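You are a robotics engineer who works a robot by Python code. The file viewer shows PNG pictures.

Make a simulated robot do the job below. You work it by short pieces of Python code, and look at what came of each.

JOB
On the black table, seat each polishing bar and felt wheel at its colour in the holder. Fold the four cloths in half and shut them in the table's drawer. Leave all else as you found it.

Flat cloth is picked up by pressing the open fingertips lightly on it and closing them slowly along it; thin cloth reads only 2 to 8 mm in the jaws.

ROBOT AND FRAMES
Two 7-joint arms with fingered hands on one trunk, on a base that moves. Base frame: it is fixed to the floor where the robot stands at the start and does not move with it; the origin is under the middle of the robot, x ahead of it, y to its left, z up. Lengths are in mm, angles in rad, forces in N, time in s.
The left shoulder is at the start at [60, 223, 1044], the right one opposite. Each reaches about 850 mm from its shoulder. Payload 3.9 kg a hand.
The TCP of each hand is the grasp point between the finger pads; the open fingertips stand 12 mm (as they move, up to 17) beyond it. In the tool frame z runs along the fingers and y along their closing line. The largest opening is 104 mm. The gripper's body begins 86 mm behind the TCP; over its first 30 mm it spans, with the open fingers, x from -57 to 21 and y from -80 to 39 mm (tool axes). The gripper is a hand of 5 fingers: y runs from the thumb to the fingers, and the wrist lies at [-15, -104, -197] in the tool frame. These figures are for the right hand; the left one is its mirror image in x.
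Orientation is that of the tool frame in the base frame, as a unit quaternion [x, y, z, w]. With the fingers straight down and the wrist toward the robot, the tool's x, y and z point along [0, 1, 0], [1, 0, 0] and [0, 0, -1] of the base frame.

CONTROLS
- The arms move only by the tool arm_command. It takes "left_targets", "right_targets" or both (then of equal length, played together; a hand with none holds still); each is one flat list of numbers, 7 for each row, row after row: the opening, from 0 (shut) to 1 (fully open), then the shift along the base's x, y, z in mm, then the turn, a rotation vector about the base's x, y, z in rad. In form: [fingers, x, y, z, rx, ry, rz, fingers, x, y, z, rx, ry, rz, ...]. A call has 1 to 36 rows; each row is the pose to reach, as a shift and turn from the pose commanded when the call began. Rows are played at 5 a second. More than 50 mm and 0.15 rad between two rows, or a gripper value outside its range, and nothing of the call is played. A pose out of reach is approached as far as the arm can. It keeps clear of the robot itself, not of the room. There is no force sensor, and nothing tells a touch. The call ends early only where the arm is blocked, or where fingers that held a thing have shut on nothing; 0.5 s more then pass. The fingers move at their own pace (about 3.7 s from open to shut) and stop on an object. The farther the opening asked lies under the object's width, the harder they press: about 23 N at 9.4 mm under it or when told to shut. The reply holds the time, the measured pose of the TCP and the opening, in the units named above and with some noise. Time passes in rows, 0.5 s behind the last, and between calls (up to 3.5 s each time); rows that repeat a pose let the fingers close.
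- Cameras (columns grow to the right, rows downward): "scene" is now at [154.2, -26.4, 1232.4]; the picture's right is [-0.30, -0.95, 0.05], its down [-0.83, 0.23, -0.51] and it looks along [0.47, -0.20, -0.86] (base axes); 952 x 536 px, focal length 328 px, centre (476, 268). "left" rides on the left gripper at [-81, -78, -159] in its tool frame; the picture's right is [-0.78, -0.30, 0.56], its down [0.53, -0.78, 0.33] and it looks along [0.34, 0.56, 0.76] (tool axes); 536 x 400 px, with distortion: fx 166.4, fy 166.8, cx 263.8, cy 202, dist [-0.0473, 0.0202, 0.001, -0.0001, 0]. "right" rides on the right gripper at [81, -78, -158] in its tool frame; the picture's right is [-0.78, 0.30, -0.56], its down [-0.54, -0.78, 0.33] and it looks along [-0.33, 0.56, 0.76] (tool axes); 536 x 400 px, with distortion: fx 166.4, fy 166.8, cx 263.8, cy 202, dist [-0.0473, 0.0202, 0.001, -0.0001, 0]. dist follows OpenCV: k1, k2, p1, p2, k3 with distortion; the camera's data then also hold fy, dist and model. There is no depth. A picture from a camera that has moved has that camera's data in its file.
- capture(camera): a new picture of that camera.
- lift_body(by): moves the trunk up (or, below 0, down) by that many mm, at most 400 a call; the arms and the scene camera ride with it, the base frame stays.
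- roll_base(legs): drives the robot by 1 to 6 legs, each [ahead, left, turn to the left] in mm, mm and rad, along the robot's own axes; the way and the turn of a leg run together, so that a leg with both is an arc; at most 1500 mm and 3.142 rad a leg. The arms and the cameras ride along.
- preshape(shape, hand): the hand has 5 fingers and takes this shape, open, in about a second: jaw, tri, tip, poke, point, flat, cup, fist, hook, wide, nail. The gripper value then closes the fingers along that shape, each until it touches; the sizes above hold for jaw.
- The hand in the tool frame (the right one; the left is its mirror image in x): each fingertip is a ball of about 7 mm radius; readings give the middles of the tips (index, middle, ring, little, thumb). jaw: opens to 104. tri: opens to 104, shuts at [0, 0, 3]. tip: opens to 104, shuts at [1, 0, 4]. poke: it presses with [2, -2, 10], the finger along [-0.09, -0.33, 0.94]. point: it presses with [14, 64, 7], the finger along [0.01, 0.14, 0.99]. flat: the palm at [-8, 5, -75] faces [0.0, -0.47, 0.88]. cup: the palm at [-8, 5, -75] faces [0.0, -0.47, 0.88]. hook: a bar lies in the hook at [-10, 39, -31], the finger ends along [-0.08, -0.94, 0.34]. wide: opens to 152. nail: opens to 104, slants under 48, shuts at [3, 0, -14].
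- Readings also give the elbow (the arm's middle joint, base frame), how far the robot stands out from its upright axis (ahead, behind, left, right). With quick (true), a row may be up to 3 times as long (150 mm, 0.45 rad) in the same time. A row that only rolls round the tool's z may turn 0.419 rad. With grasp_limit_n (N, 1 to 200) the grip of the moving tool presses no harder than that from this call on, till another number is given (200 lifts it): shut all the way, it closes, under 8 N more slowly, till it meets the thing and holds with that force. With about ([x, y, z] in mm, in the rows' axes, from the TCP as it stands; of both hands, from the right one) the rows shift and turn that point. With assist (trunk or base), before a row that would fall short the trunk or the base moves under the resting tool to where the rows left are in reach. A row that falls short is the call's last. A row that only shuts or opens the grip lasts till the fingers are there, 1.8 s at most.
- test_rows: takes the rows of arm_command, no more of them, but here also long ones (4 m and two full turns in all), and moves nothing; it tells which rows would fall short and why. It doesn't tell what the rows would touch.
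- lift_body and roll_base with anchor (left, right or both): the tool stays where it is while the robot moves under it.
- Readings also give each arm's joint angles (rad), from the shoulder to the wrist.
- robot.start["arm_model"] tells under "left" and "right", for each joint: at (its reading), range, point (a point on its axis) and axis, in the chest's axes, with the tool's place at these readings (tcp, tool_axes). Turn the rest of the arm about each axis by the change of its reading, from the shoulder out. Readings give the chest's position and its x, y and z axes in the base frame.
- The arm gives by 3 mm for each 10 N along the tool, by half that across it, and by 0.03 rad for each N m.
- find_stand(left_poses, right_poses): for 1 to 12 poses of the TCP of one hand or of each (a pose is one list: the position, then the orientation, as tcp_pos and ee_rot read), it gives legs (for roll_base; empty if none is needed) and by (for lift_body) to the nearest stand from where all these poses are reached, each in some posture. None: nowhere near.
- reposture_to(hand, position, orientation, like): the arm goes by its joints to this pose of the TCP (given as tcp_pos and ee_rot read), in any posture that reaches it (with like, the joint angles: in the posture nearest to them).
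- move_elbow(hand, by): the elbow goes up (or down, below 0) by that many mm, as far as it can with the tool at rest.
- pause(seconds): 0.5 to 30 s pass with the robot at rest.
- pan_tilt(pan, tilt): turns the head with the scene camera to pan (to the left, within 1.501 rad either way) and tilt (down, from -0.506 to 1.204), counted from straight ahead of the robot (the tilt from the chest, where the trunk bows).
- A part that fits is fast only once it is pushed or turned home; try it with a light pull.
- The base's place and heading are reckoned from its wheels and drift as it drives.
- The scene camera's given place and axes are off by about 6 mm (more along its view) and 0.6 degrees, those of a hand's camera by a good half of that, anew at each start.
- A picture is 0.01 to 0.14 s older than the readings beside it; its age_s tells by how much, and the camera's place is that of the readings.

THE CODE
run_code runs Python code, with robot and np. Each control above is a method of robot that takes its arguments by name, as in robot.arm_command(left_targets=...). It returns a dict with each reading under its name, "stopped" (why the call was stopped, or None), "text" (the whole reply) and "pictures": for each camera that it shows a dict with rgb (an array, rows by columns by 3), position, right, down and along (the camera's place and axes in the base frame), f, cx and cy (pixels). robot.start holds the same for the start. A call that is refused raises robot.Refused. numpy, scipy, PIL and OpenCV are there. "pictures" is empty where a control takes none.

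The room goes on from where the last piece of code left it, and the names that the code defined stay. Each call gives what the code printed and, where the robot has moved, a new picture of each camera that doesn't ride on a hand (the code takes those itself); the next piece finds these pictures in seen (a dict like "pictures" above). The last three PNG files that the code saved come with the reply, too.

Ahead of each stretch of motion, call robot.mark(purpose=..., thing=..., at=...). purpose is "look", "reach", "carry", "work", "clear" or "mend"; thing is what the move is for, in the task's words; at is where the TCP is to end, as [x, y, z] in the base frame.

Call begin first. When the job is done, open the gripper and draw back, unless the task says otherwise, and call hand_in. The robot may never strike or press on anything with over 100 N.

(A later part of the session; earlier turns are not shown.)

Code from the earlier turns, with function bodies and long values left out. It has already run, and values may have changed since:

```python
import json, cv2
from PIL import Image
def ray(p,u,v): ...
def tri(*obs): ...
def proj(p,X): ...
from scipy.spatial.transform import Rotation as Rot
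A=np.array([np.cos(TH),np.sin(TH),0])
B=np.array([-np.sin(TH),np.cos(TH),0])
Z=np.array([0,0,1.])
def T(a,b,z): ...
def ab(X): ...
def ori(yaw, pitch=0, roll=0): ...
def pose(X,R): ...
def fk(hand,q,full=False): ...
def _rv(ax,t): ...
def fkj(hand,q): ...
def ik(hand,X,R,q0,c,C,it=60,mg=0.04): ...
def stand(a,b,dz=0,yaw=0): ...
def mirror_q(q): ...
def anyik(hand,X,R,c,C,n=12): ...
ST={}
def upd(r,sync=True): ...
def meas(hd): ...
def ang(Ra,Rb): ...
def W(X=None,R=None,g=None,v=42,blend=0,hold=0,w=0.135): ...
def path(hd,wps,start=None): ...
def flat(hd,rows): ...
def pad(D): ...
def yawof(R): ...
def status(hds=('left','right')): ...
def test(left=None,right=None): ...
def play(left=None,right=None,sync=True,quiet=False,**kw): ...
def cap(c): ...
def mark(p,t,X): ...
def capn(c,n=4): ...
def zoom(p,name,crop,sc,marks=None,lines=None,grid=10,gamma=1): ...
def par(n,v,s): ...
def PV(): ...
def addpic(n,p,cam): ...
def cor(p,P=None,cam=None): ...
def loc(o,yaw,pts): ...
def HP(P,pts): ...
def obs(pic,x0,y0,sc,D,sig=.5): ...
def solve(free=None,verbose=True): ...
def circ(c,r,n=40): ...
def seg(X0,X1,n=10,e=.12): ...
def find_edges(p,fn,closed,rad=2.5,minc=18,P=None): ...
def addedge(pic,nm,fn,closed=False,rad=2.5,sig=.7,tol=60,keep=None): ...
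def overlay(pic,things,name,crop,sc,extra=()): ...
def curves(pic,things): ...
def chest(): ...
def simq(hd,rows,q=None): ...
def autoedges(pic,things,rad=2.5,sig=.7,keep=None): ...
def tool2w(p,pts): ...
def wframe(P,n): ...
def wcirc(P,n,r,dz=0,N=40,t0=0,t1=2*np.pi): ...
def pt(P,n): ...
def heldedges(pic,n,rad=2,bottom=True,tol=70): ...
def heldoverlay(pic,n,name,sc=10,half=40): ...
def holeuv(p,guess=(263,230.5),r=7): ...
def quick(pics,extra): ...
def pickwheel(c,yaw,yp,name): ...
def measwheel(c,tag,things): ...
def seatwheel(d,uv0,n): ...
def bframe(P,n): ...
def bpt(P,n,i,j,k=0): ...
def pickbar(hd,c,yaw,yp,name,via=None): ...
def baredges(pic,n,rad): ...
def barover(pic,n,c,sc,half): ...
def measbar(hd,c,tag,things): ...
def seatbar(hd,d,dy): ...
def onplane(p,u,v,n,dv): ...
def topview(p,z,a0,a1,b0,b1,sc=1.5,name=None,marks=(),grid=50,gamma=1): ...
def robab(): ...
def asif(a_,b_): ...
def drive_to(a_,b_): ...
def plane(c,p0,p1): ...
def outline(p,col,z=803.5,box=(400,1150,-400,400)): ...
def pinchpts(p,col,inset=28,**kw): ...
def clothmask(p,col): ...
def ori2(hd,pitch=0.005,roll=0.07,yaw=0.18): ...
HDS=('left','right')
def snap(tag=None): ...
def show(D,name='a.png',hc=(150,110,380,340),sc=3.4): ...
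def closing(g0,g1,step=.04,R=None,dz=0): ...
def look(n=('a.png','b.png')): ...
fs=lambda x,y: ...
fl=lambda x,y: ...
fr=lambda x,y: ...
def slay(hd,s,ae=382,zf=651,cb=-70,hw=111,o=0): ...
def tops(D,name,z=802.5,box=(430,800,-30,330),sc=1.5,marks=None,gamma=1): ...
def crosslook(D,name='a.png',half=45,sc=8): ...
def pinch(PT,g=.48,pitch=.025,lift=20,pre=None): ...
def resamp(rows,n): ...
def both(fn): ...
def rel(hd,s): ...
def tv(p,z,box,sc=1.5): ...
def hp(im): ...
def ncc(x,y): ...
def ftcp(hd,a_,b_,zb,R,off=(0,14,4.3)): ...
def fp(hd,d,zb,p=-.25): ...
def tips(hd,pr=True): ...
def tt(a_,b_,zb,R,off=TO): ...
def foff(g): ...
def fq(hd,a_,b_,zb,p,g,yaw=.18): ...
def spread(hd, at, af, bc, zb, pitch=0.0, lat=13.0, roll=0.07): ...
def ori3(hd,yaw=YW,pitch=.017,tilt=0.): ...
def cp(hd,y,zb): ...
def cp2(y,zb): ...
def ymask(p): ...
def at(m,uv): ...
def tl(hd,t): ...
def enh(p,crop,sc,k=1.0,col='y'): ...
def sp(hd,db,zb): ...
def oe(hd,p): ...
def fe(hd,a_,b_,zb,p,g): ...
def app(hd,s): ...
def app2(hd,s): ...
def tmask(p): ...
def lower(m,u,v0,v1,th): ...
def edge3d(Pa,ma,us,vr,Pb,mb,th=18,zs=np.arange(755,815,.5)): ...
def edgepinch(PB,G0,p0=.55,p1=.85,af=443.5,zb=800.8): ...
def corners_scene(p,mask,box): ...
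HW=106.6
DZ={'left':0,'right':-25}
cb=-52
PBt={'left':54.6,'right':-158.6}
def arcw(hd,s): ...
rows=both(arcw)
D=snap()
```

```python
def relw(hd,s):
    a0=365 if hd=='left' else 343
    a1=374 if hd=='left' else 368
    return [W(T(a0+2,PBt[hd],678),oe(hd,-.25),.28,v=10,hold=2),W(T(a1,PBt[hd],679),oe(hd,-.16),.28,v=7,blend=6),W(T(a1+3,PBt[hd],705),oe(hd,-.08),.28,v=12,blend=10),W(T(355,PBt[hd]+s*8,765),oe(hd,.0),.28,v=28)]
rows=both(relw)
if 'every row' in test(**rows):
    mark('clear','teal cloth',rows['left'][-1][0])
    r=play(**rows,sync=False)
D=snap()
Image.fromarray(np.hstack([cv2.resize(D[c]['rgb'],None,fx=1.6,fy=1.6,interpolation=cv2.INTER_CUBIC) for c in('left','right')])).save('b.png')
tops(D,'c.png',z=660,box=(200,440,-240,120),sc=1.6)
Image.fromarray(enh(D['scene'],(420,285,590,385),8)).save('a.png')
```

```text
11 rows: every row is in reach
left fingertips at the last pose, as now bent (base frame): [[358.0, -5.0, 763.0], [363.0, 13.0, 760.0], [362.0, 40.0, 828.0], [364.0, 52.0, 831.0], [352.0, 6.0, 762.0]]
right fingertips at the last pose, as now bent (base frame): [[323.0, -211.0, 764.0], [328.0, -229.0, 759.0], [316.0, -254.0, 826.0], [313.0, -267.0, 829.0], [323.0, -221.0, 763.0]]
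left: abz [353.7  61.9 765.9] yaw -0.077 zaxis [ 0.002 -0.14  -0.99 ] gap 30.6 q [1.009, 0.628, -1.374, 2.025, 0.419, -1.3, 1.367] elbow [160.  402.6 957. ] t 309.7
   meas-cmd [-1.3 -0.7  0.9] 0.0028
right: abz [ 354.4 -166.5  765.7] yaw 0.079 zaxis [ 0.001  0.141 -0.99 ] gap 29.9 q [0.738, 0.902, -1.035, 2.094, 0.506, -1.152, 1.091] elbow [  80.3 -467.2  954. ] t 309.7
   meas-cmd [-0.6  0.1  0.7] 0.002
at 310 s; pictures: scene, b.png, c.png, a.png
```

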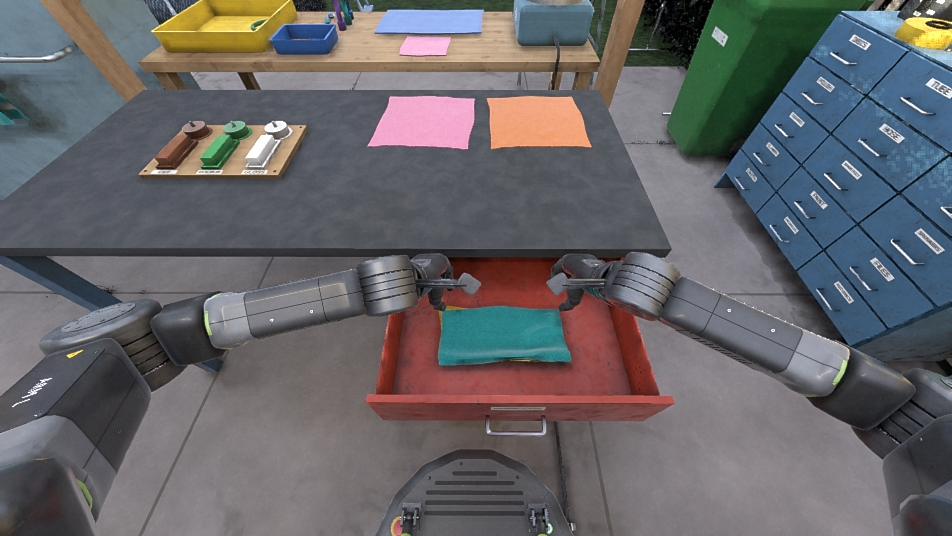

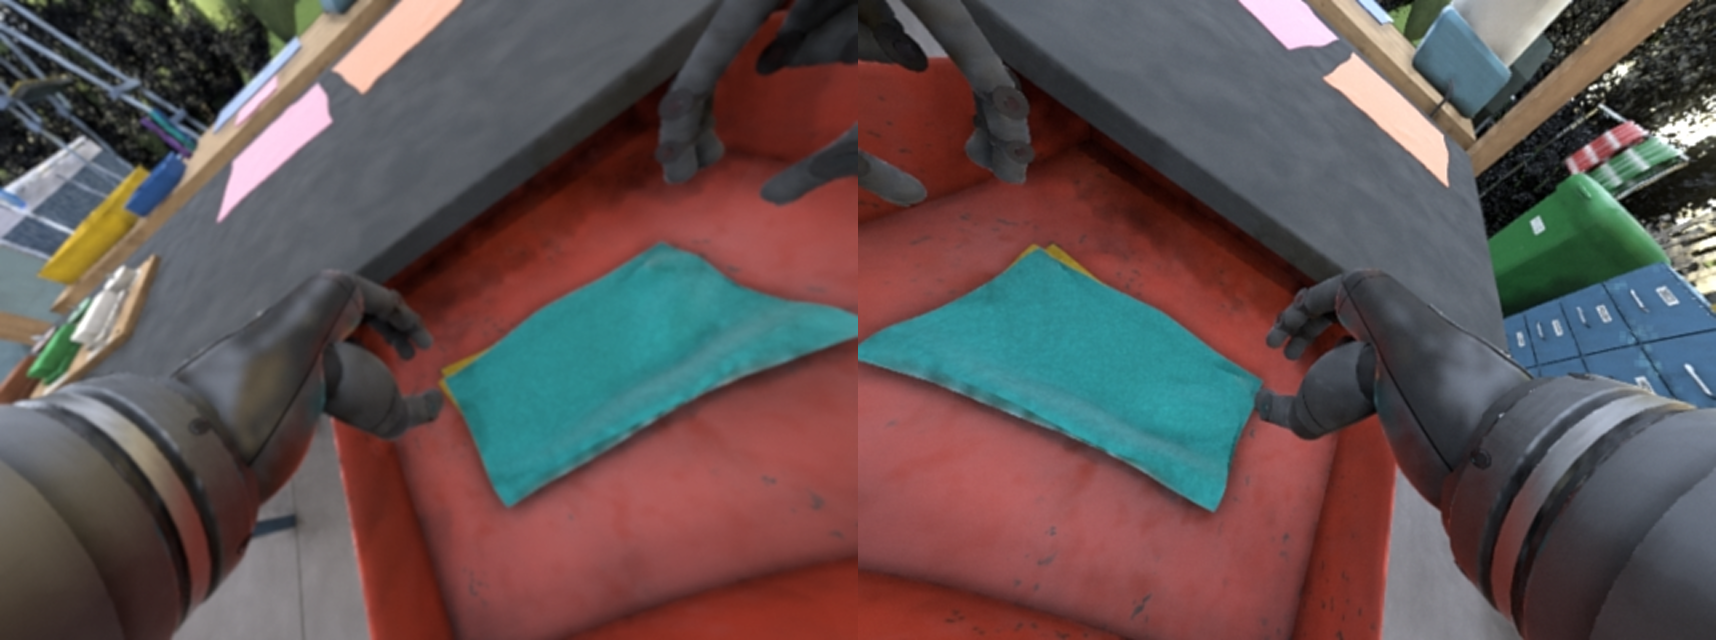

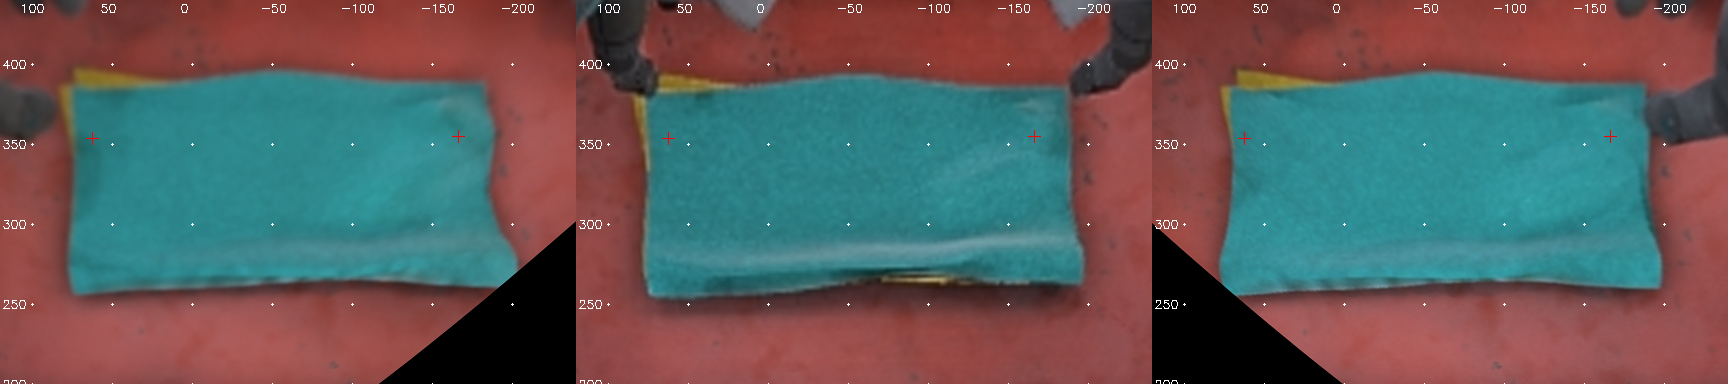

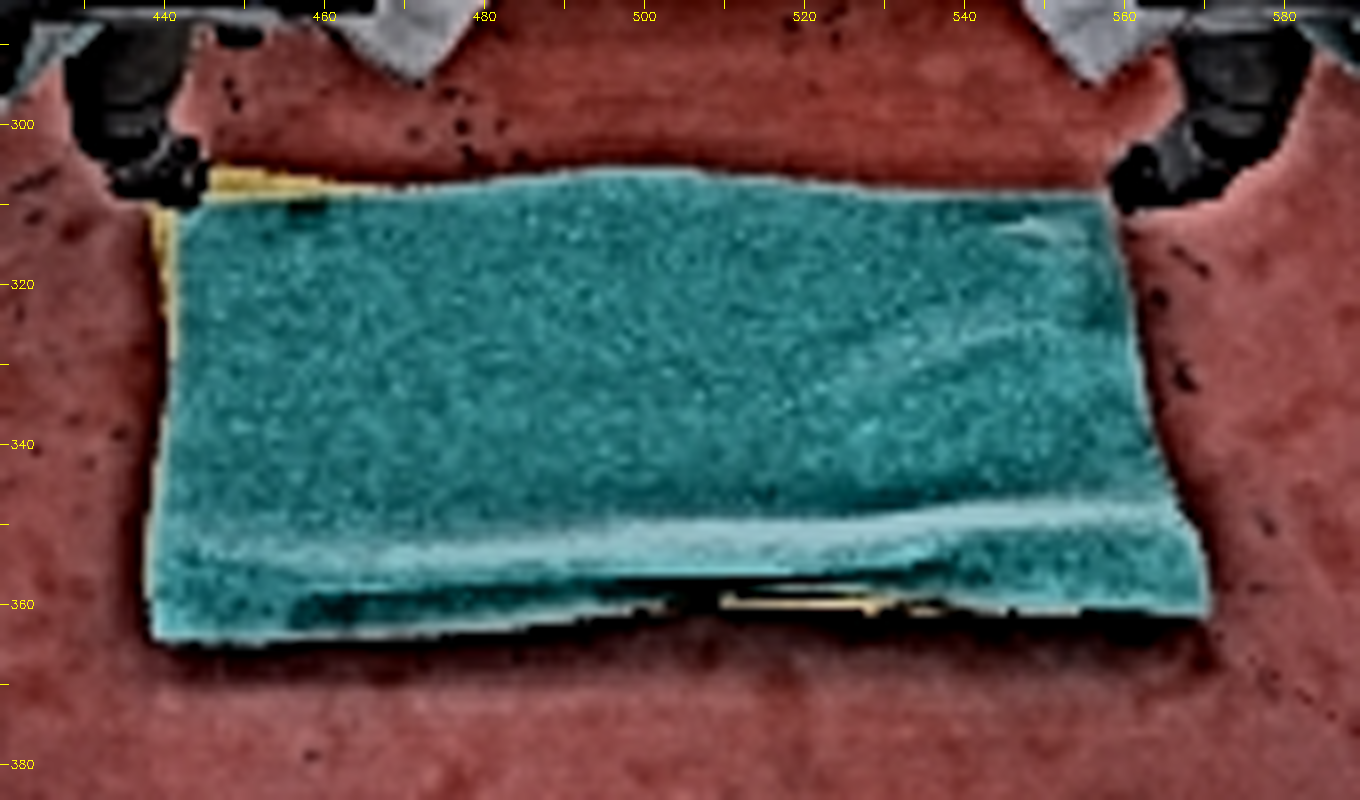

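```python
status()
D=snap()
ims=[]
for c in('left','right'):
    row=[]
    for X in (T(378,62,660),T(378,-178,660)):
        u,v=proj(cor(D[c]),X)[0];u=int(np.clip(u,40,496));v=int(np.clip(v,32,368))
        row.append(enh(D[c],(u-40,v-32,u+40,v+32),9,k=1.6))
    ims.append(np.hstack(row))
Image.fromarray(np.vstack(ims)).save('a.png')
```

```text
left: abz [353.7  61.9 765.9] yaw -0.077 zaxis [ 0.002 -0.14  -0.99 ] gap 30.6 q [1.009, 0.628, -1.374, 2.025, 0.419, -1.3, 1.367] elbow [160.  402.6 957. ] t 309.7
right: abz [ 354.4 -166.5  765.7] yaw 0.079 zaxis [ 0.001  0.141 -0.99 ] gap 29.9 q [0.738, 0.902, -1.035, 2.094, 0.506, -1.152, 1.091] elbow [  80.3 -467.2  954. ] t 309.7
at 310 s; pictures: a.png
```

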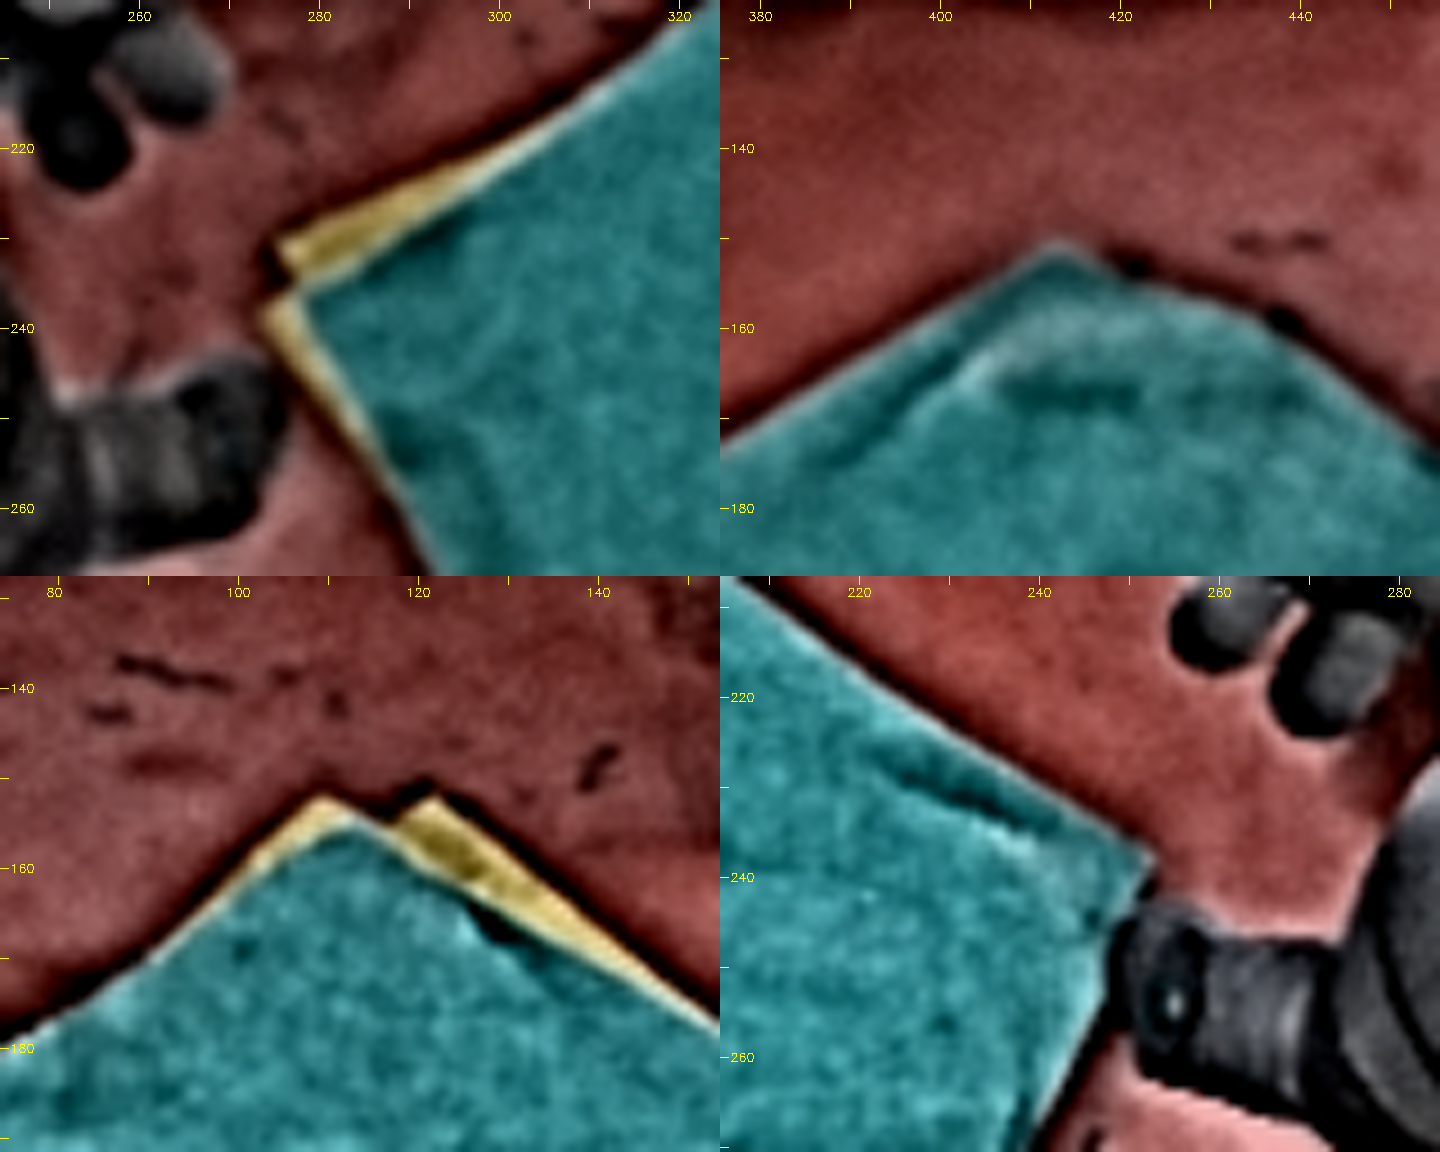

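```python
print({k:v for k,v in ST.items() if k not in('pictures','text')})
for hd in HDS: print(hd,tips(hd))
topview(D['scene'],803,700,1130,-380,380,sc=1.6,name='a.png')
for col in 'po':
    P=outline(D['scene'],col)
    cs=[P[np.argmax(sa*P[:,0]+sb*P[:,1])] for sa,sb in((-1,1),(-1,-1),(1,1),(1,-1))]
    print(col,np.array(cs).tolist(),P.mean(0).round())
def pose(X,R):return [float(x) for x in X]+[float(x) for x in Rot.from_matrix(R).as_quat()]
def ft(hd,a_,b_,zb,p,g,roll=0.,yaw=0.):
    R_=ori2(hd,p,roll,yaw);return T(a_,b_,zb+7)-R_@np.array([0,7+52*g,3.6]),R_
for a_,p,g in((855,-.08,1),(835,-.08,1),(855,0,1),(855,.5,0)):
    r=robot.find_stand(left_poses=[pose(*ft('left',a_,158,794,p,g))],right_poses=[pose(*ft('right',a_,-172,794,p,g))]);print(a_,p,g,r['text'][:300])
```

```text
{'stopped': None, 'time_s': 309.7, 'left_tcp_pos': [359.0, 4.9, 765.9], 'left_ee_rot': [0.784, 0.617, -0.051, 0.048], 'left_finger_gap': 30.6, 'left_shape': 'tri', 'left_fingertips': [[-7.7, 22.0, 4.0], [9.4, 21.8, 4.6], [24.8, -7.3, -54.9], [36.2, -9.1, -62.4], [-0.1, -23.2, 3.2]], 'left_joint angles': [1.009, 0.628, -1.374, 2.025, 0.419, -1.3, 1.367], 'left_elbow': [222.0, 372.0, 957.0], 'right_tcp_pos': [323.4, -220.7, 765.7], 'right_ee_rot': [0.733, 0.677, 0.056, -0.043], 'right_finger_gap': 29.9, 'right_shape': 'tri', 'right_fingertips': [[8.6, 22.3, 4.3], [-8.7, 21.6, 4.1], [-25.5, -7.3, -55.6], [-35.7, -9.1, -62.0], [-0.1, -23.3, 2.8]], 'right_joint angles': [0.738, 0.902, -1.035, 2.094, 0.506, -1.152, 1.091], 'right_elbow': [5.0, -474.0, 954.0], 'trunk travel left (down, up)': [-238.0, 153.0], 'robot x, y, heading': [-95.6, 16.4, -0.154], 'stands out': [510.0, 400.0, 470.0, 540.0], 'chest position': [-98.7, 16.4, 1122.9], 'chest axes': [[0.9844, -0.1537, -0.0862], [0.1543, 0.988, 0.0005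], [0.0851, -0.0138, 0.9963]], 'head pan, tilt': [-0.002, 0.85], "left joints allow a turn about the tool's z of": [1.047, -1.745], "right joints allow a turn about the tool's z of": [1.047, -3.84], 'stopped in row 2 (right hand)': 'the held thing left the tool; the commanded pose is now the measured one', 'stopped in row 6 (left hand)': 'the held thing left the tool; the commanded pose is now the measured one'}
left tool [[-7.7, 22.0, 4.0], [9.4, 21.8, 4.6], [-0.1, -23.2, 3.2]] abz [[375.0, 52.1, 763.3], [376.1, 68.9, 760.3], [330.5, 63.2, 762.5]] err [-1.3 -0.7  0.9]
left [[375.   52.1 763.3]
 [376.1  68.9 760.3]
 [330.5  63.2 762.5]]
right tool [[8.6, 22.3, 4.3], [-8.7, 21.6, 4.1], [-0.1, -23.3, 2.8]] abz [[375.9, -155.6, 762.9], [376.6, -172.8, 760.7], [331.2, -168.0, 762.6]] err [-0.6  0.1  0.7]
right [[ 375.9 -155.6  762.9]
 [ 376.6 -172.8  760.7]
 [ 331.2 -168.   762.6]]
p [[797.0, 291.0], [786.0, 24.0], [1073.0, 272.0], [1059.0, 11.0]] [932. 148.]
o [[787.0, -37.0], [797.0, -306.0], [1060.0, -30.0], [1071.0, -296.0]] [ 933. -170.]
855 -0.08 1 legs: [[450.0, 300.0, 0.0]]
by: 0.0
835 -0.08 1 legs: [[450.0, 300.0, 0.0]]
by: 0.0
855 0 1 legs: [[450.0, 300.0, 0.0]]
by: 0.0
855 0.5 0 legs: [[450.0, 300.0, 0.0]]
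by: 0.0
at 310 s; pictures: scene, a.png
```

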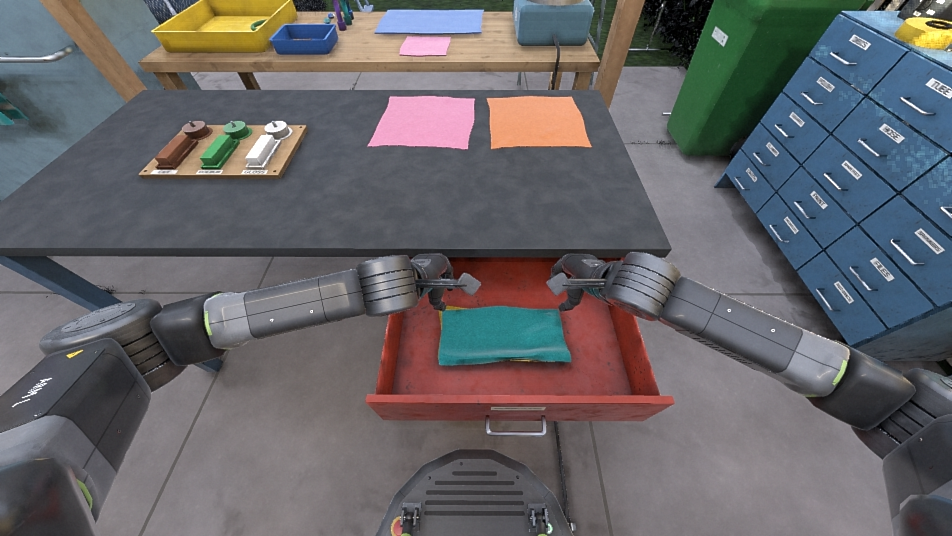

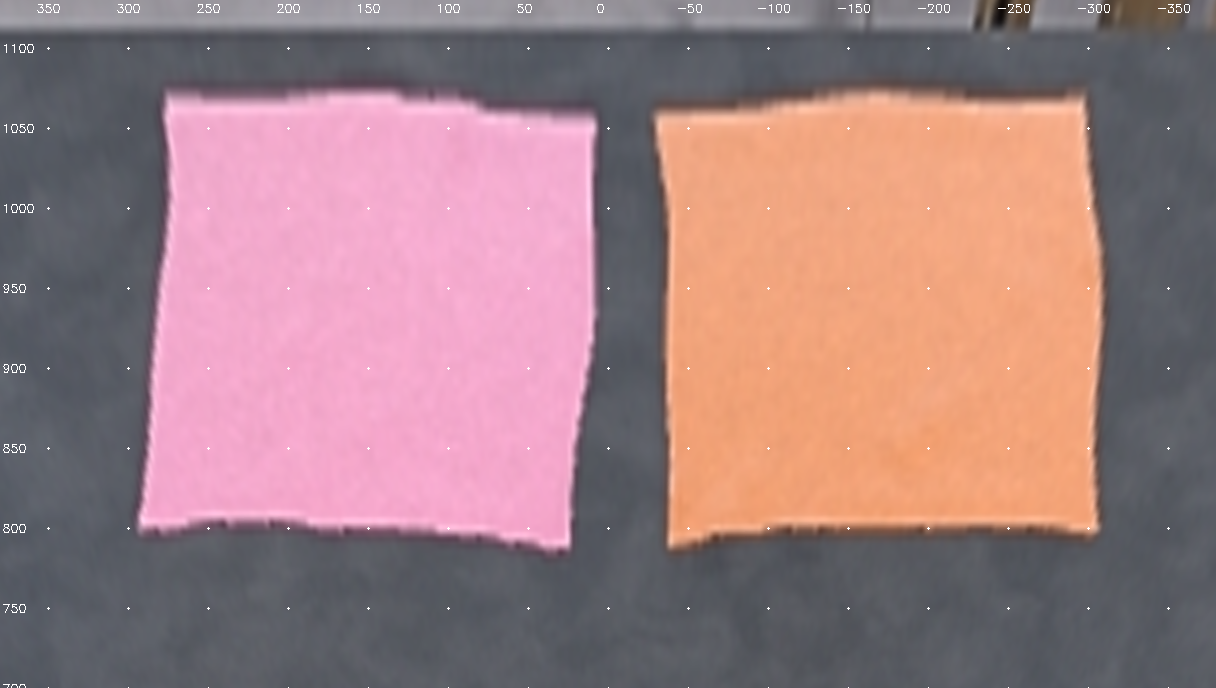

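```python
import io,contextlib
def qtest(**rows):
    with contextlib.redirect_stdout(io.StringIO()):
        return test(**rows)
for hd,b_ in(('left',156),('right',-171)):
  for p,g in((-.08,1),(0,.5),(0.2,1),(.5,0),(.55,.85)):
    lo,hi=520,860
    for _ in range(6):
        m=(lo+hi)/2
        X,R_=ft(hd,m,b_,794,p,g)
        rw=path(hd,[W(T(390,b_,850),R_,g,v=120,w=.4),W(X+Z*30,R_,v=120),W(X)])
        if 'every row' in qtest(**{hd:rw}):lo=m
        else:hi=m
    print(hd,p,g,'max finger a',round(lo),'rel',round(lo+97))
M=robot.start['arm_model']['left'];print(M)
```

```text
left -0.08 1 max finger a 706 rel 803
left 0 0.5 max finger a 695 rel 792
left 0.2 1 max finger a 748 rel 845
left 0.5 0 max finger a 732 rel 830
left 0.55 0.85 max finger a 764 rel 861
right -0.08 1 max finger a 711 rel 808
right 0 0.5 max finger a 701 rel 798
right 0.2 1 max finger a 754 rel 851
right 0.5 0 max finger a 732 rel 830
right 0.55 0.85 max finger a 764 rel 861
{'at': [1.48178, 0.33824, -1.03795, 1.61792, 0.72798, -1.69105, 0.98611], 'range': [[-1.15192, 2.96706], [-0.40143, 2.56563], [-2.56563, 2.56563], [0.03491, 2.51327], [-2.86234, 2.86234], [-2.00713, 2.00713], [-3.00197, 3.00197]], 'point': [[38.5, 155.0, 0.2], [38.5, 224.5, 0.1], [130.9, 257.0, -8.0], [353.0, 316.8, -17.4], [399.6, 242.7, 28.3], [458.1, 72.7, 128.2], [498.4, 72.6, 90.8]], 'axis': [[-0.0002, -1.0, 0.0013], [0.0876, 0.0013, 0.9962], [-0.9398, -0.3315, 0.0831], [0.0924, -0.4805, -0.8721], [-0.2844, 0.8267, -0.4855], [-0.566, -0.5535, -0.6109], [-0.7341, 0.0012, 0.6791]], 'slides': [False, False, False, False, False, False, False], 'tcp': [595.9, 57.3, -47.3], 'tool_axes': [[-0.0004, 1.0, -0.0023], [0.9841, 0.0008, 0.1776], [0.1776, -0.0022, -0.9841]]}
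at 310 s; pictures: scene
```

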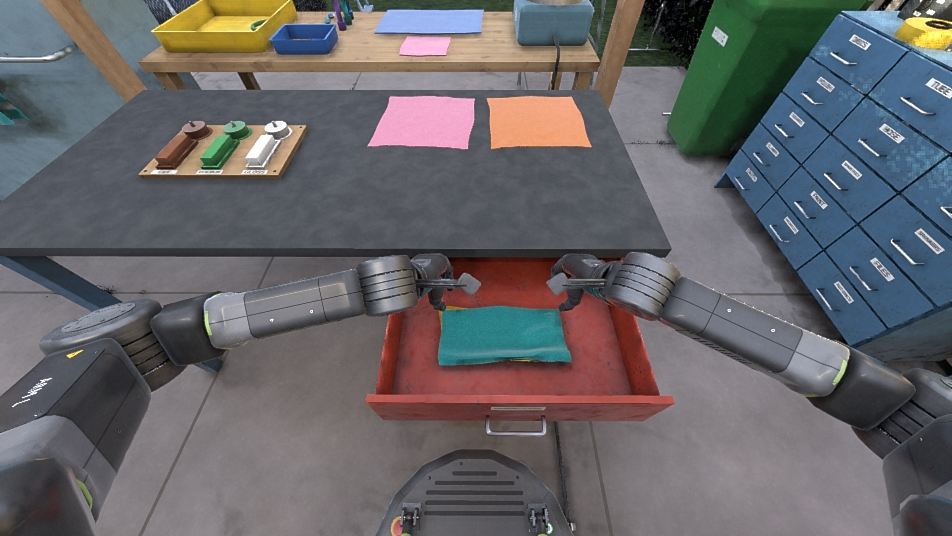

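```python
mark('look','drawer',meas('right')[0])
r=upd(robot.pan_tilt(pan=0.0,tilt=1.2))
p=capn('scene',2);p['cam']='scene';S12=p
print(ab(p['position']),p['along'],np.degrees(np.arcsin(-p['along'][2])))
zoom(p,'a.png',(330,270,650,536),4,gamma=.7)
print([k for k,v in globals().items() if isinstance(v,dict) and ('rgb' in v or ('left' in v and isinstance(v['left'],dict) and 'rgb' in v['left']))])
```

```text
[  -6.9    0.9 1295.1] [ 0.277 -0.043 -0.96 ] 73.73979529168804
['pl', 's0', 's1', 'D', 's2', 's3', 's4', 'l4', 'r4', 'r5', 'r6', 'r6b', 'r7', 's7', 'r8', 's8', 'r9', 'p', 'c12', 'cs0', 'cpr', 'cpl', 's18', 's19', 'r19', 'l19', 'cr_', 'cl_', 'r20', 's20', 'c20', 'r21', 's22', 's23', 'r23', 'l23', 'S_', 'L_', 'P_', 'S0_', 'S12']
at 311 s; pictures: scene, a.png
```

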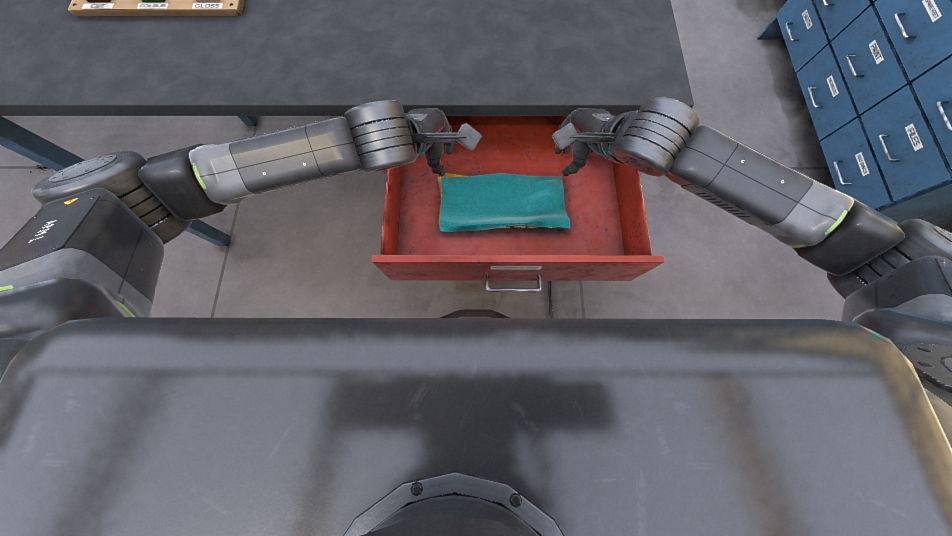

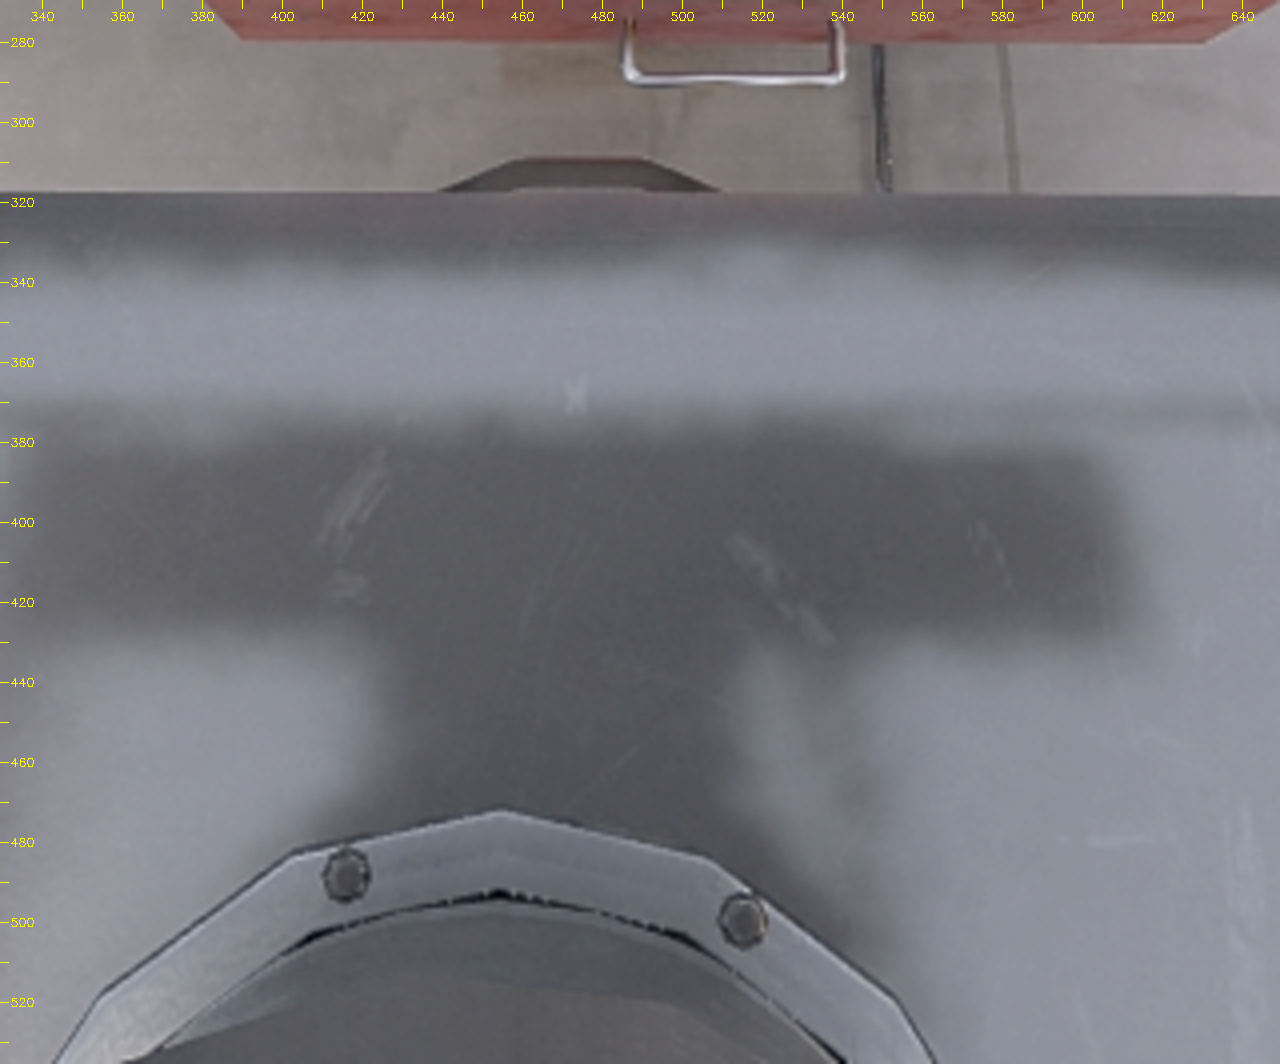

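```python
G=dict(globals());lst=[]
for k,v in G.items():
    if isinstance(v,dict) and 'rgb' in v and v['rgb'].shape[1]==536: lst.append((k,v))
    elif isinstance(v,dict):
        for k2,v2 in v.items():
            if isinstance(v2,dict) and 'rgb' in v2 and v2['rgb'].shape[1]==536: lst.append((f'{k}.{k2}',v2))
for k2,v2 in robot.start['pictures'].items():
    if v2['rgb'].shape[1]==536: lst.append(('start.'+k2,v2))
seen_=set();L2=[]
for k,v in lst:
    h_=hash(v['rgb'].tobytes())
    if h_ in seen_:continue
    seen_.add(h_);L2.append((k,v))
print(len(L2))
for k,v in L2: print(k,ab(v['position']),np.round([v['along']@A,v['along']@B,v['along'][2]],2))
print(robot.start['text'][:3000])
import os;print(sorted(os.listdir('.')))
```

```text
32
pl [ 521.2   57.2 1054.3] [ 0.49  0.42 -0.76]
D.left [268.9  10.  932.7] [ 0.58  0.18 -0.79]
D.right [ 269.7 -114.6  932.5] [ 0.58 -0.18 -0.79]
l4 [ 531.2 1087.8 1109. ] [ 0.65 -0.04 -0.76]
r4 [ 523.6  456.8 1099.9] [ 0.55 -0.34 -0.76]
PIC.r5 [ 444.9  528.8 1023.1] [ 0.29  0.58 -0.76]
PIC.r6 [441.7 524.9 974.7] [ 0.3   0.58 -0.76]
PIC.r7 [ 746.3  599.4 1032.6] [ 0.47  0.44 -0.76]
PIC.r8 [745.1 597.5 989.3] [ 0.48  0.44 -0.76]
PIC.r9 [ 545.2  890.4 1013.6] [ 0.55  0.34 -0.76]
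PIC.r10 [ 737.7  727.7 1032.6] [ 0.55  0.34 -0.76]
PIC.r11 [ 745.7  486.7 1032.6] [ 0.47  0.44 -0.76]
PIC.r12 [ 606.   303.2 1007.9] [-0.31  0.57 -0.76]
PIC.r13 [ 663.6  681.7 1009. ] [ 0.34  0.55 -0.76]
PIC.l14 [ 679.3  834.7 1008.6] [ 0.51  0.4  -0.76]
PIC.l15 [ 664.7  727.9 1009.9] [ 0.33 -0.56 -0.76]
PIC.l16 [ 781.8 1011.1 1006.4] [ 0.54 -0.35 -0.76]
PIC.l17 [ 663.7  615.4 1008.9] [ 0.34 -0.55 -0.76]
r6b [441.7 524.9 974.7] [ 0.3   0.58 -0.76]
cpr [ 327.  -217.1 1029.7] [ 0.6  -0.24 -0.77]
r19 [  88.5 -371.1 1107.9] [ 0.65  0.04 -0.76]
l19 [ 158.7  270.5 1109.1] [ 0.63  0.16 -0.76]
cr_ [ 506.9   85.  1137. ] [ 0.61 -0.17 -0.77]
cl_ [ 502.8  198.4 1134.5] [ 0.62  0.17 -0.77]
r20 [216.2  12.3 735.4] [ 0.94 -0.33  0.01]
r21 [251.7   8.3 704.6] [ 0.94 -0.33  0.  ]
r23 [ 521.9   92.4 1055.8] [ 0.61 -0.18 -0.77]
l23 [ 523.9  198.2 1051.1] [ 0.61  0.18 -0.77]
L_ [ 344.6    2.  1117.3] [ 0.6   0.17 -0.78]
P_ [ 227.9 -188.7 1084. ] [ 0.51  0.4  -0.76]
start.right [ 327.1 -215.2 1028.9] [ 0.6  -0.24 -0.76]
start.left [ 521.2   57.2 1054.3] [ 0.49  0.42 -0.76]
time_s: 0.0
left_tcp_pos: [601.8, 54.9, 896.2]
left_ee_rot: [0.707, 0.707, -0.001, -0.001]
left_finger_gap: 103.7
left_shape: jaw
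left_fingertips: [[-6.2, 57.8, 3.1], [11.5, 58.9, 3.7], [28.2, 60.5, -0.5], [43.0, 56.8, -19.6], [0.3, -59.0, 2.3]]
left_joint angles: [1.482, 0.339, -1.038, 1.618, 0.728, -1.691, 0.986]
left_elbow: [367.0, 315.0, 971.0]
right_tcp_pos: [366.3, -346.0, 870.9]
right_ee_rot: [0.708, 0.706, -0.001, -0.002]
right_finger_gap: 103.7
right_shape: jaw
right_fingertips: [[5.5, 57.3, 2.8], [-11.0, 58.4, 4.2], [-27.8, 58.8, 0.0], [-43.8, 57.4, -19.5], [0.1, -58.8, 1.7]]
right_joint angles: [0.429, 2.143, -0.44, 2.478, 1.176, -0.627, 1.098]
right_elbow: [36.0, -503.0, 1213.0]
trunk travel left (down, up): [-169.0, 223.0]
robot x, y, heading: [2.3, 1.2, -0.0]
stands out: [680.0, 430.0, 390.0, 580.0]
chest position: [22.5, -1.4, 1049.9]
chest axes: [[0.9841, 0.0003, -0.1775], [0.0, 1.0, 0.0014], [0.1775, -0.0013, 0.9841]]
head pan, tilt: [-0.311, 0.867]
['.link', '.mark', '.new', '.shown', 'a.png', 'b.png', 'c.png', 'l.png', 'now.json', 'pics', 'printed.txt', 'r.png', 's.png', 's3.png']
at 311 s; pictures: none, as the robot has not moved
```

```python
print(robot.capture(camera='left')['text'][:800])
```

```text
taken
at 311 s; pictures: none, as the robot has not moved
```

```python
def campose(hd,X,R_):
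    p=dict(D[hd]);Xm,Rm=D[hd]['tcp']
    p['position']=X+R_@(Rm.T@(D[hd]['position']-Xm))
    for k in('right','down','along'):p[k]=R_@(Rm.T@D[hd][k])
    return p
pL=campose('left',T(240,54.6,778),oe('left',-.28));pR=campose('right',T(240,-158.6,753),oe('right',-.28))
fL=lambda u,v:(pL,u/1.6,v/1.6);fR=lambda u,v:(pR,(u-858)/1.6,v/1.6)
def onb(obs,b_):
    o,d=ray(*obs);t=(b_-o@B)/(d@B);return ab(o+d*t)
m1=tri(fL(515,518),fR(968,428));m2=tri(fL(663,445),fR(1142,503));print(ab(m1[0]),m1[1],ab(m2[0]),m2[1])
b1,b2=ab(m1[0])[1],ab(m2[0])[1]
print('rod L',onb(fL(585,640),b1),onb(fR(858,520),b1),'rod R',onb(fL(820,620),b2),onb(fR(1085,640),b2))
h=tri(fL(600,500),fR(1075,490));print('housing',ab(h[0]),h[1])
h=tri(fL(680,610),fR(1020,610));print('link',ab(h[0]),h[1])
```

```text
[-52.6 172.5 273.8] [4.0, 4.0] [ -48.9 -169.8  267.3] [2.9, 2.9]
rod L [-283.7  172.5  250.4] [-182.4  172.5  306.5] rod R [-292.3 -169.8  291.5] [ -75.7 -169.8  539.1]
housing [-247.    -7.9 -123.4] [1.5, 1.5]
link [-1299.9   -46.3 -1238.3] [4.3, 4.3]
at 311 s; pictures: none, as the robot has not moved
```

```python
PTS=[T(-97+da,0,z) for z in(620,770,900) for da in(0,100)]
for a_,z_,p_ in((330,860,-.6),(300,860,-.7),(260,860,-.6),(260,860,-.75),(300,860,-.85)):
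    print(a_,z_,p_)
    for hd,b_ in(('left',130),('right',-171)):
        c=campose(hd,T(a_,b_,z_),oe(hd,p_));print('  ',hd,ab(c['position']),proj(c,PTS).round().astype(int).tolist())
    rows=both(lambda hd,s:[W(T(a_,130 if s>0 else -171,z_),oe(hd,p_),1,v=40)])
    print('  ',qtest(**rows)[:150])
```

```text
330 860 -0.6
   left [ 354.4   78.3 1045.5] [[423, 329], [399, 293], [538, 445], [470, 360], [3058, 2912], [1252, 1053]]
   right [ 354.5 -118.9 1045.4] [[87, 322], [113, 285], [-57, 444], [25, 351], [-4066, 3756], [-1265, 1269]]
   every row is in reach
left fingertips at the last pose, as now bent (base frame): [[361.0, 64.0, 846.0], [363.0, 80.0, 843.0], [376.0, 105.0, 905.0], 
300 860 -0.7
   left [ 342.8   78.3 1042.2] [[399, 298], [380, 268], [466, 367], [432, 318], [954, 834], [674, 530]]
   right [ 342.9 -118.9 1042. ] [[114, 291], [133, 261], [33, 360], [71, 308], [-675, 923], [-288, 554]]
   every row is in reach
left fingertips at the last pose, as now bent (base frame): [[330.0, 69.0, 845.0], [332.0, 85.0, 842.0], [351.0, 109.0, 902.0], 
260 860 -0.6
   left [ 284.4   78.3 1045.5] [[406, 304], [383, 269], [487, 382], [437, 316], [1610, 1410], [776, 588]]
   right [ 284.5 -118.9 1045.4] [[106, 296], [129, 260], [5, 375], [62, 305], [-1828, 1747], [-499, 647]]
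   every row is in reach
left fingertips at the last pose, as now bent (base frame): [[292.0, 75.0, 846.0], [294.0, 91.0, 843.0], [307.0, 116.0, 905.0], 
260 860 -0.75
   left [ 311.8   78.3 1039.8] [[385, 279], [368, 250], [439, 334], [412, 291], [682, 562], [559, 417]]
   right [ 311.9 -118.9 1039.7] [[129, 271], [146, 242], [65, 325], [92, 280], [-276, 586], [-115, 416]]
   every row is in reach
left fingertips at the last pose, as now bent (base frame): [[290.0, 75.0, 844.0], [292.0, 92.0, 841.0], [313.0, 115.0, 901.0], 
300 860 -0.85
   left [ 369.5   78.3 1033.7] [[379, 274], [365, 249], [426, 324], [407, 292], [569, 468], [519, 397]]
   right [ 369.6 -118.9 1033.6] [[136, 267], [150, 242], [82, 316], [100, 282], [-103, 471], [-47, 391]]
   every row is in reach
left fingertips at the last pose, as now bent (base frame): [[327.0, 69.0, 843.0], [329.0, 86.0, 840.0], [357.0, 108.0, 898.0],
at 311 s; pictures: scene
```

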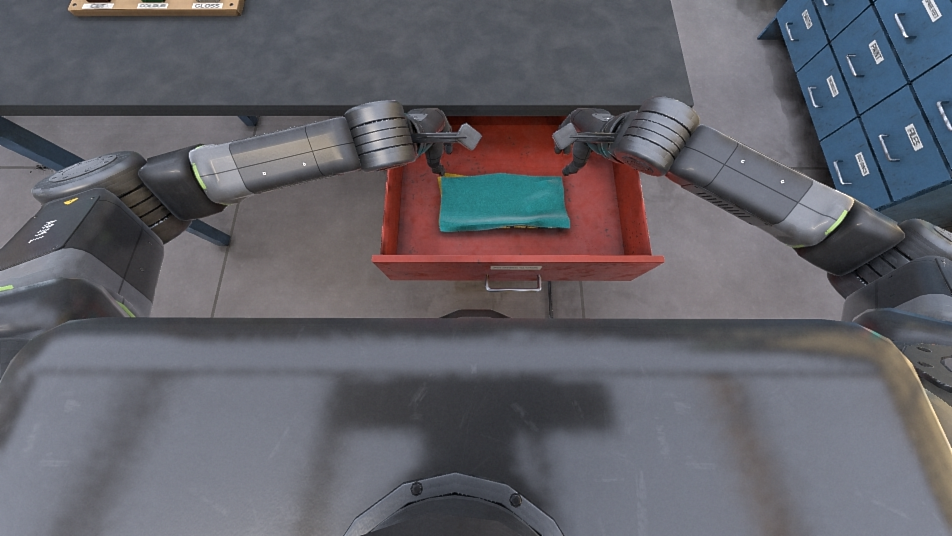

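```python
rows=both(lambda hd,s:[W(T(295,130 if s>0 else -171,860),oe(hd,-.6),1,v=40)])
if 'every row' in test(**rows):
    mark('look','drawer',rows['left'][-1][0])
    r=play(**rows,sync=False)
D=snap()
ims=[]
for c in HDS:
    L=[proj(cor(D[c]),[T(-97+da,0,z) for z in(620,700,770,830)]) for da in(-100,0,100)]
    ims.append(zoom(D[c],None,(268,170,536,400) if c=='left' else (0,170,268,400),3.3,lines=L,grid=20,gamma=.7))
Image.fromarray(np.hstack(ims)).save('a.png')
```

```text
5 rows: every row is in reach
left fingertips at the last pose, as now bent (base frame): [[326.0, 69.0, 846.0], [329.0, 86.0, 843.0], [342.0, 111.0, 905.0], [346.0, 122.0, 910.0], [292.0, 87.0, 870.0]]
right fingertips at the last pose, as now bent (base frame): [[282.0, -208.0, 846.0], [279.0, -225.0, 843.0], [284.0, -253.0, 905.0], [283.0, -265.0, 910.0], [243.0, -214.0, 870.0]]
left: abz [294.7 130.3 861. ] yaw -0.095 zaxis [-0.556 -0.142 -0.819] gap 97.9 q [1.229, 0.768, -1.171, 1.967, 1.344, -1.597, 1.127] elbow [ 166.2  440.1 1024. ] t 312.4
   meas-cmd [-0.3  0.3  1. ] 0.0046
right: abz [ 294.7 -170.9  860.4] yaw 0.098 zaxis [-0.559  0.142 -0.817] gap 95.4 q [1.044, 0.833, -0.929, 1.981, 1.304, -1.7, 1.0] elbow [ 137.8 -452.9  996. ] t 312.4
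   meas-cmd [-0.3  0.1  0.4] 0.0036
at 316 s; pictures: scene, a.png
```

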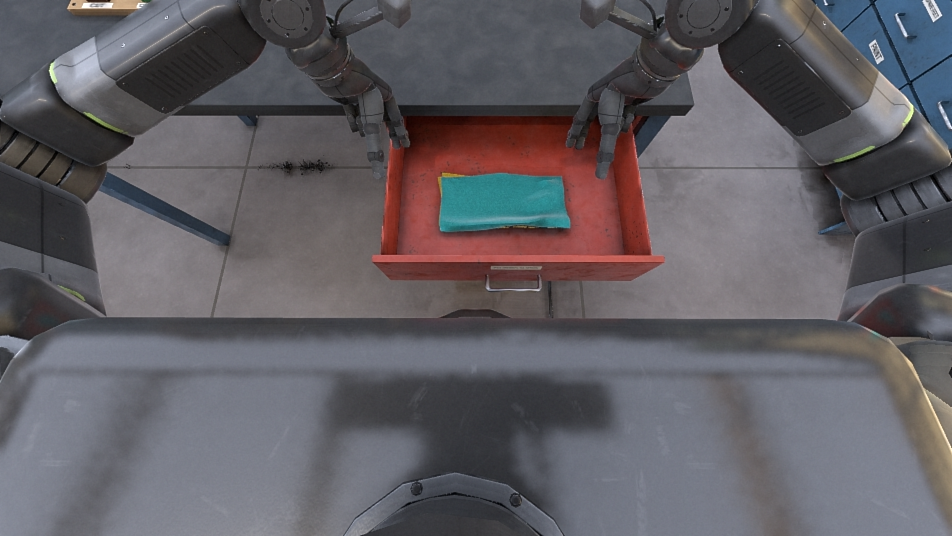

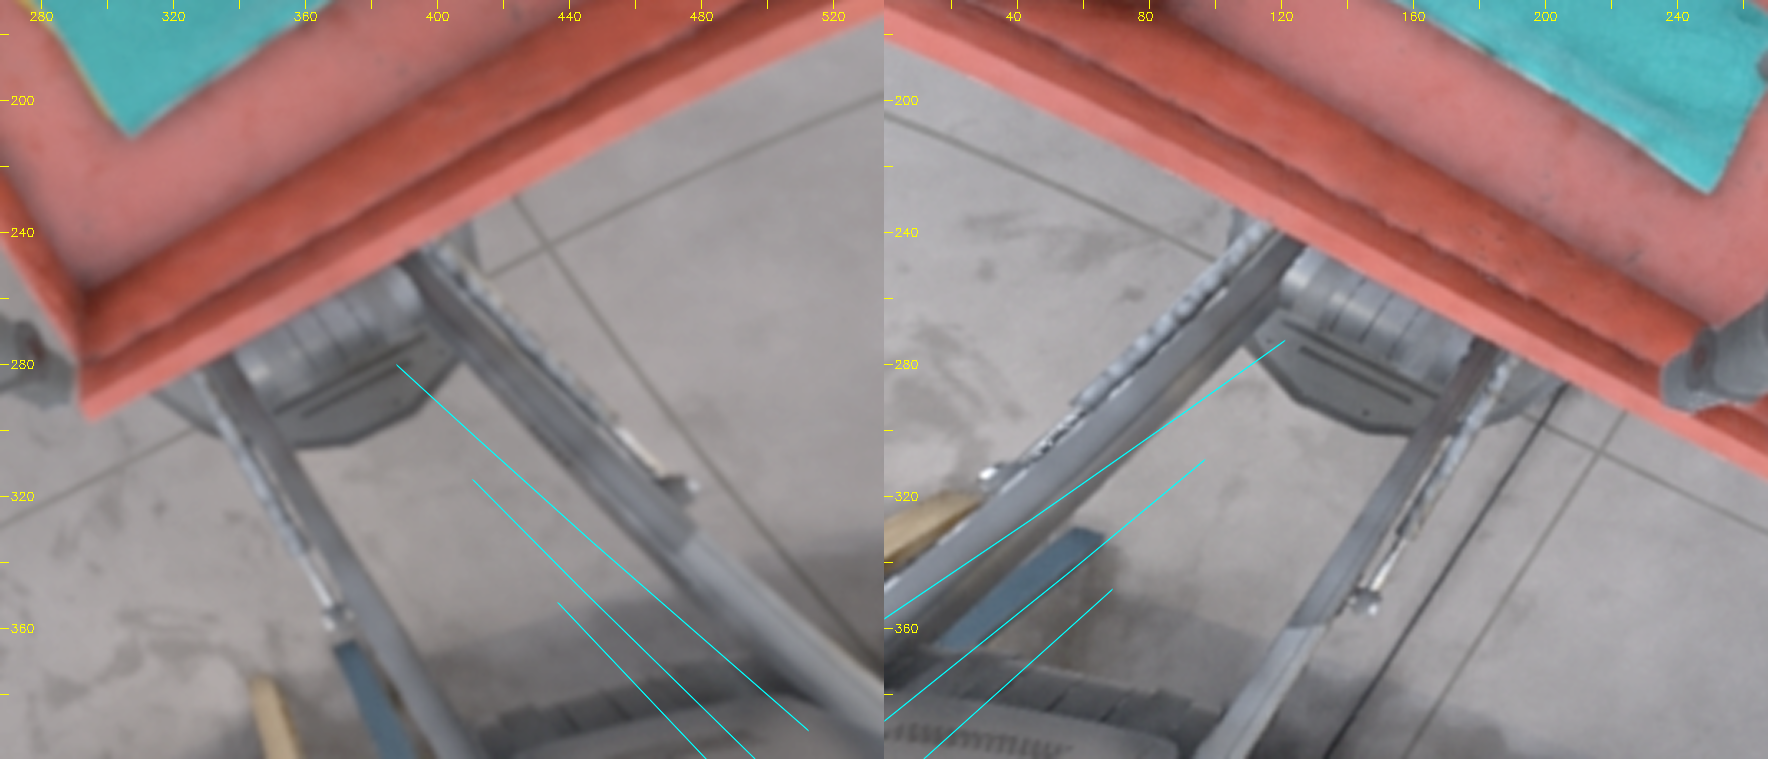

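```python
cl,cr=cor(D['left']),cor(D['right'])
for nm,l,r_ in(('ballR',(477,317),(145,352)),('ballL',(368,358),(33,313)),('stepR',(476,333),(129,359)),('base rear',(362,305),(150,299))):
    X,e=tri((cl,*l),(cr,*r_));print(nm,ab(X),e)
def onb2(c,u,v,b_):
    o,d=ray(c,u,v);t=(b_-o@B)/(d@B);return ab(o+d*t)
for uv in((395,250),(430,285),(476,333),(530,385)):print('R strut',onb2(cl,*uv,-135))
for uv in((122,245),(80,285),(40,320),(0,355)):print('L strut',onb2(cr,*uv,135))
Image.fromarray(np.hstack([zoom(D[c],None,(0,0,536,400),1.65,grid=20,gamma=.7) for c in HDS])).save('a.png')
```

```text
ballR [-260.2 -158.4  521.6] [1.7, 1.7]
ballL [-293.8  167.3  490.3] [1.4, 1.4]
stepR [-288.3 -129.1  528.7] [2.1, 2.1]
base rear [-2414.    126.9 -2350.6] [5.4, 5.4]
R strut [-102.6 -135.   352. ]
R strut [-198.8 -135.   449.7]
R strut [-307.  -135.   515.6]
R strut [-380.6 -135.   561.6]
L strut [-109.8  135.   333.4]
L strut [-223.5  135.   438.9]
L strut [-286.8  135.   505.8]
L strut [-337.8  135.   543.3]
at 316 s; pictures: a.png
```

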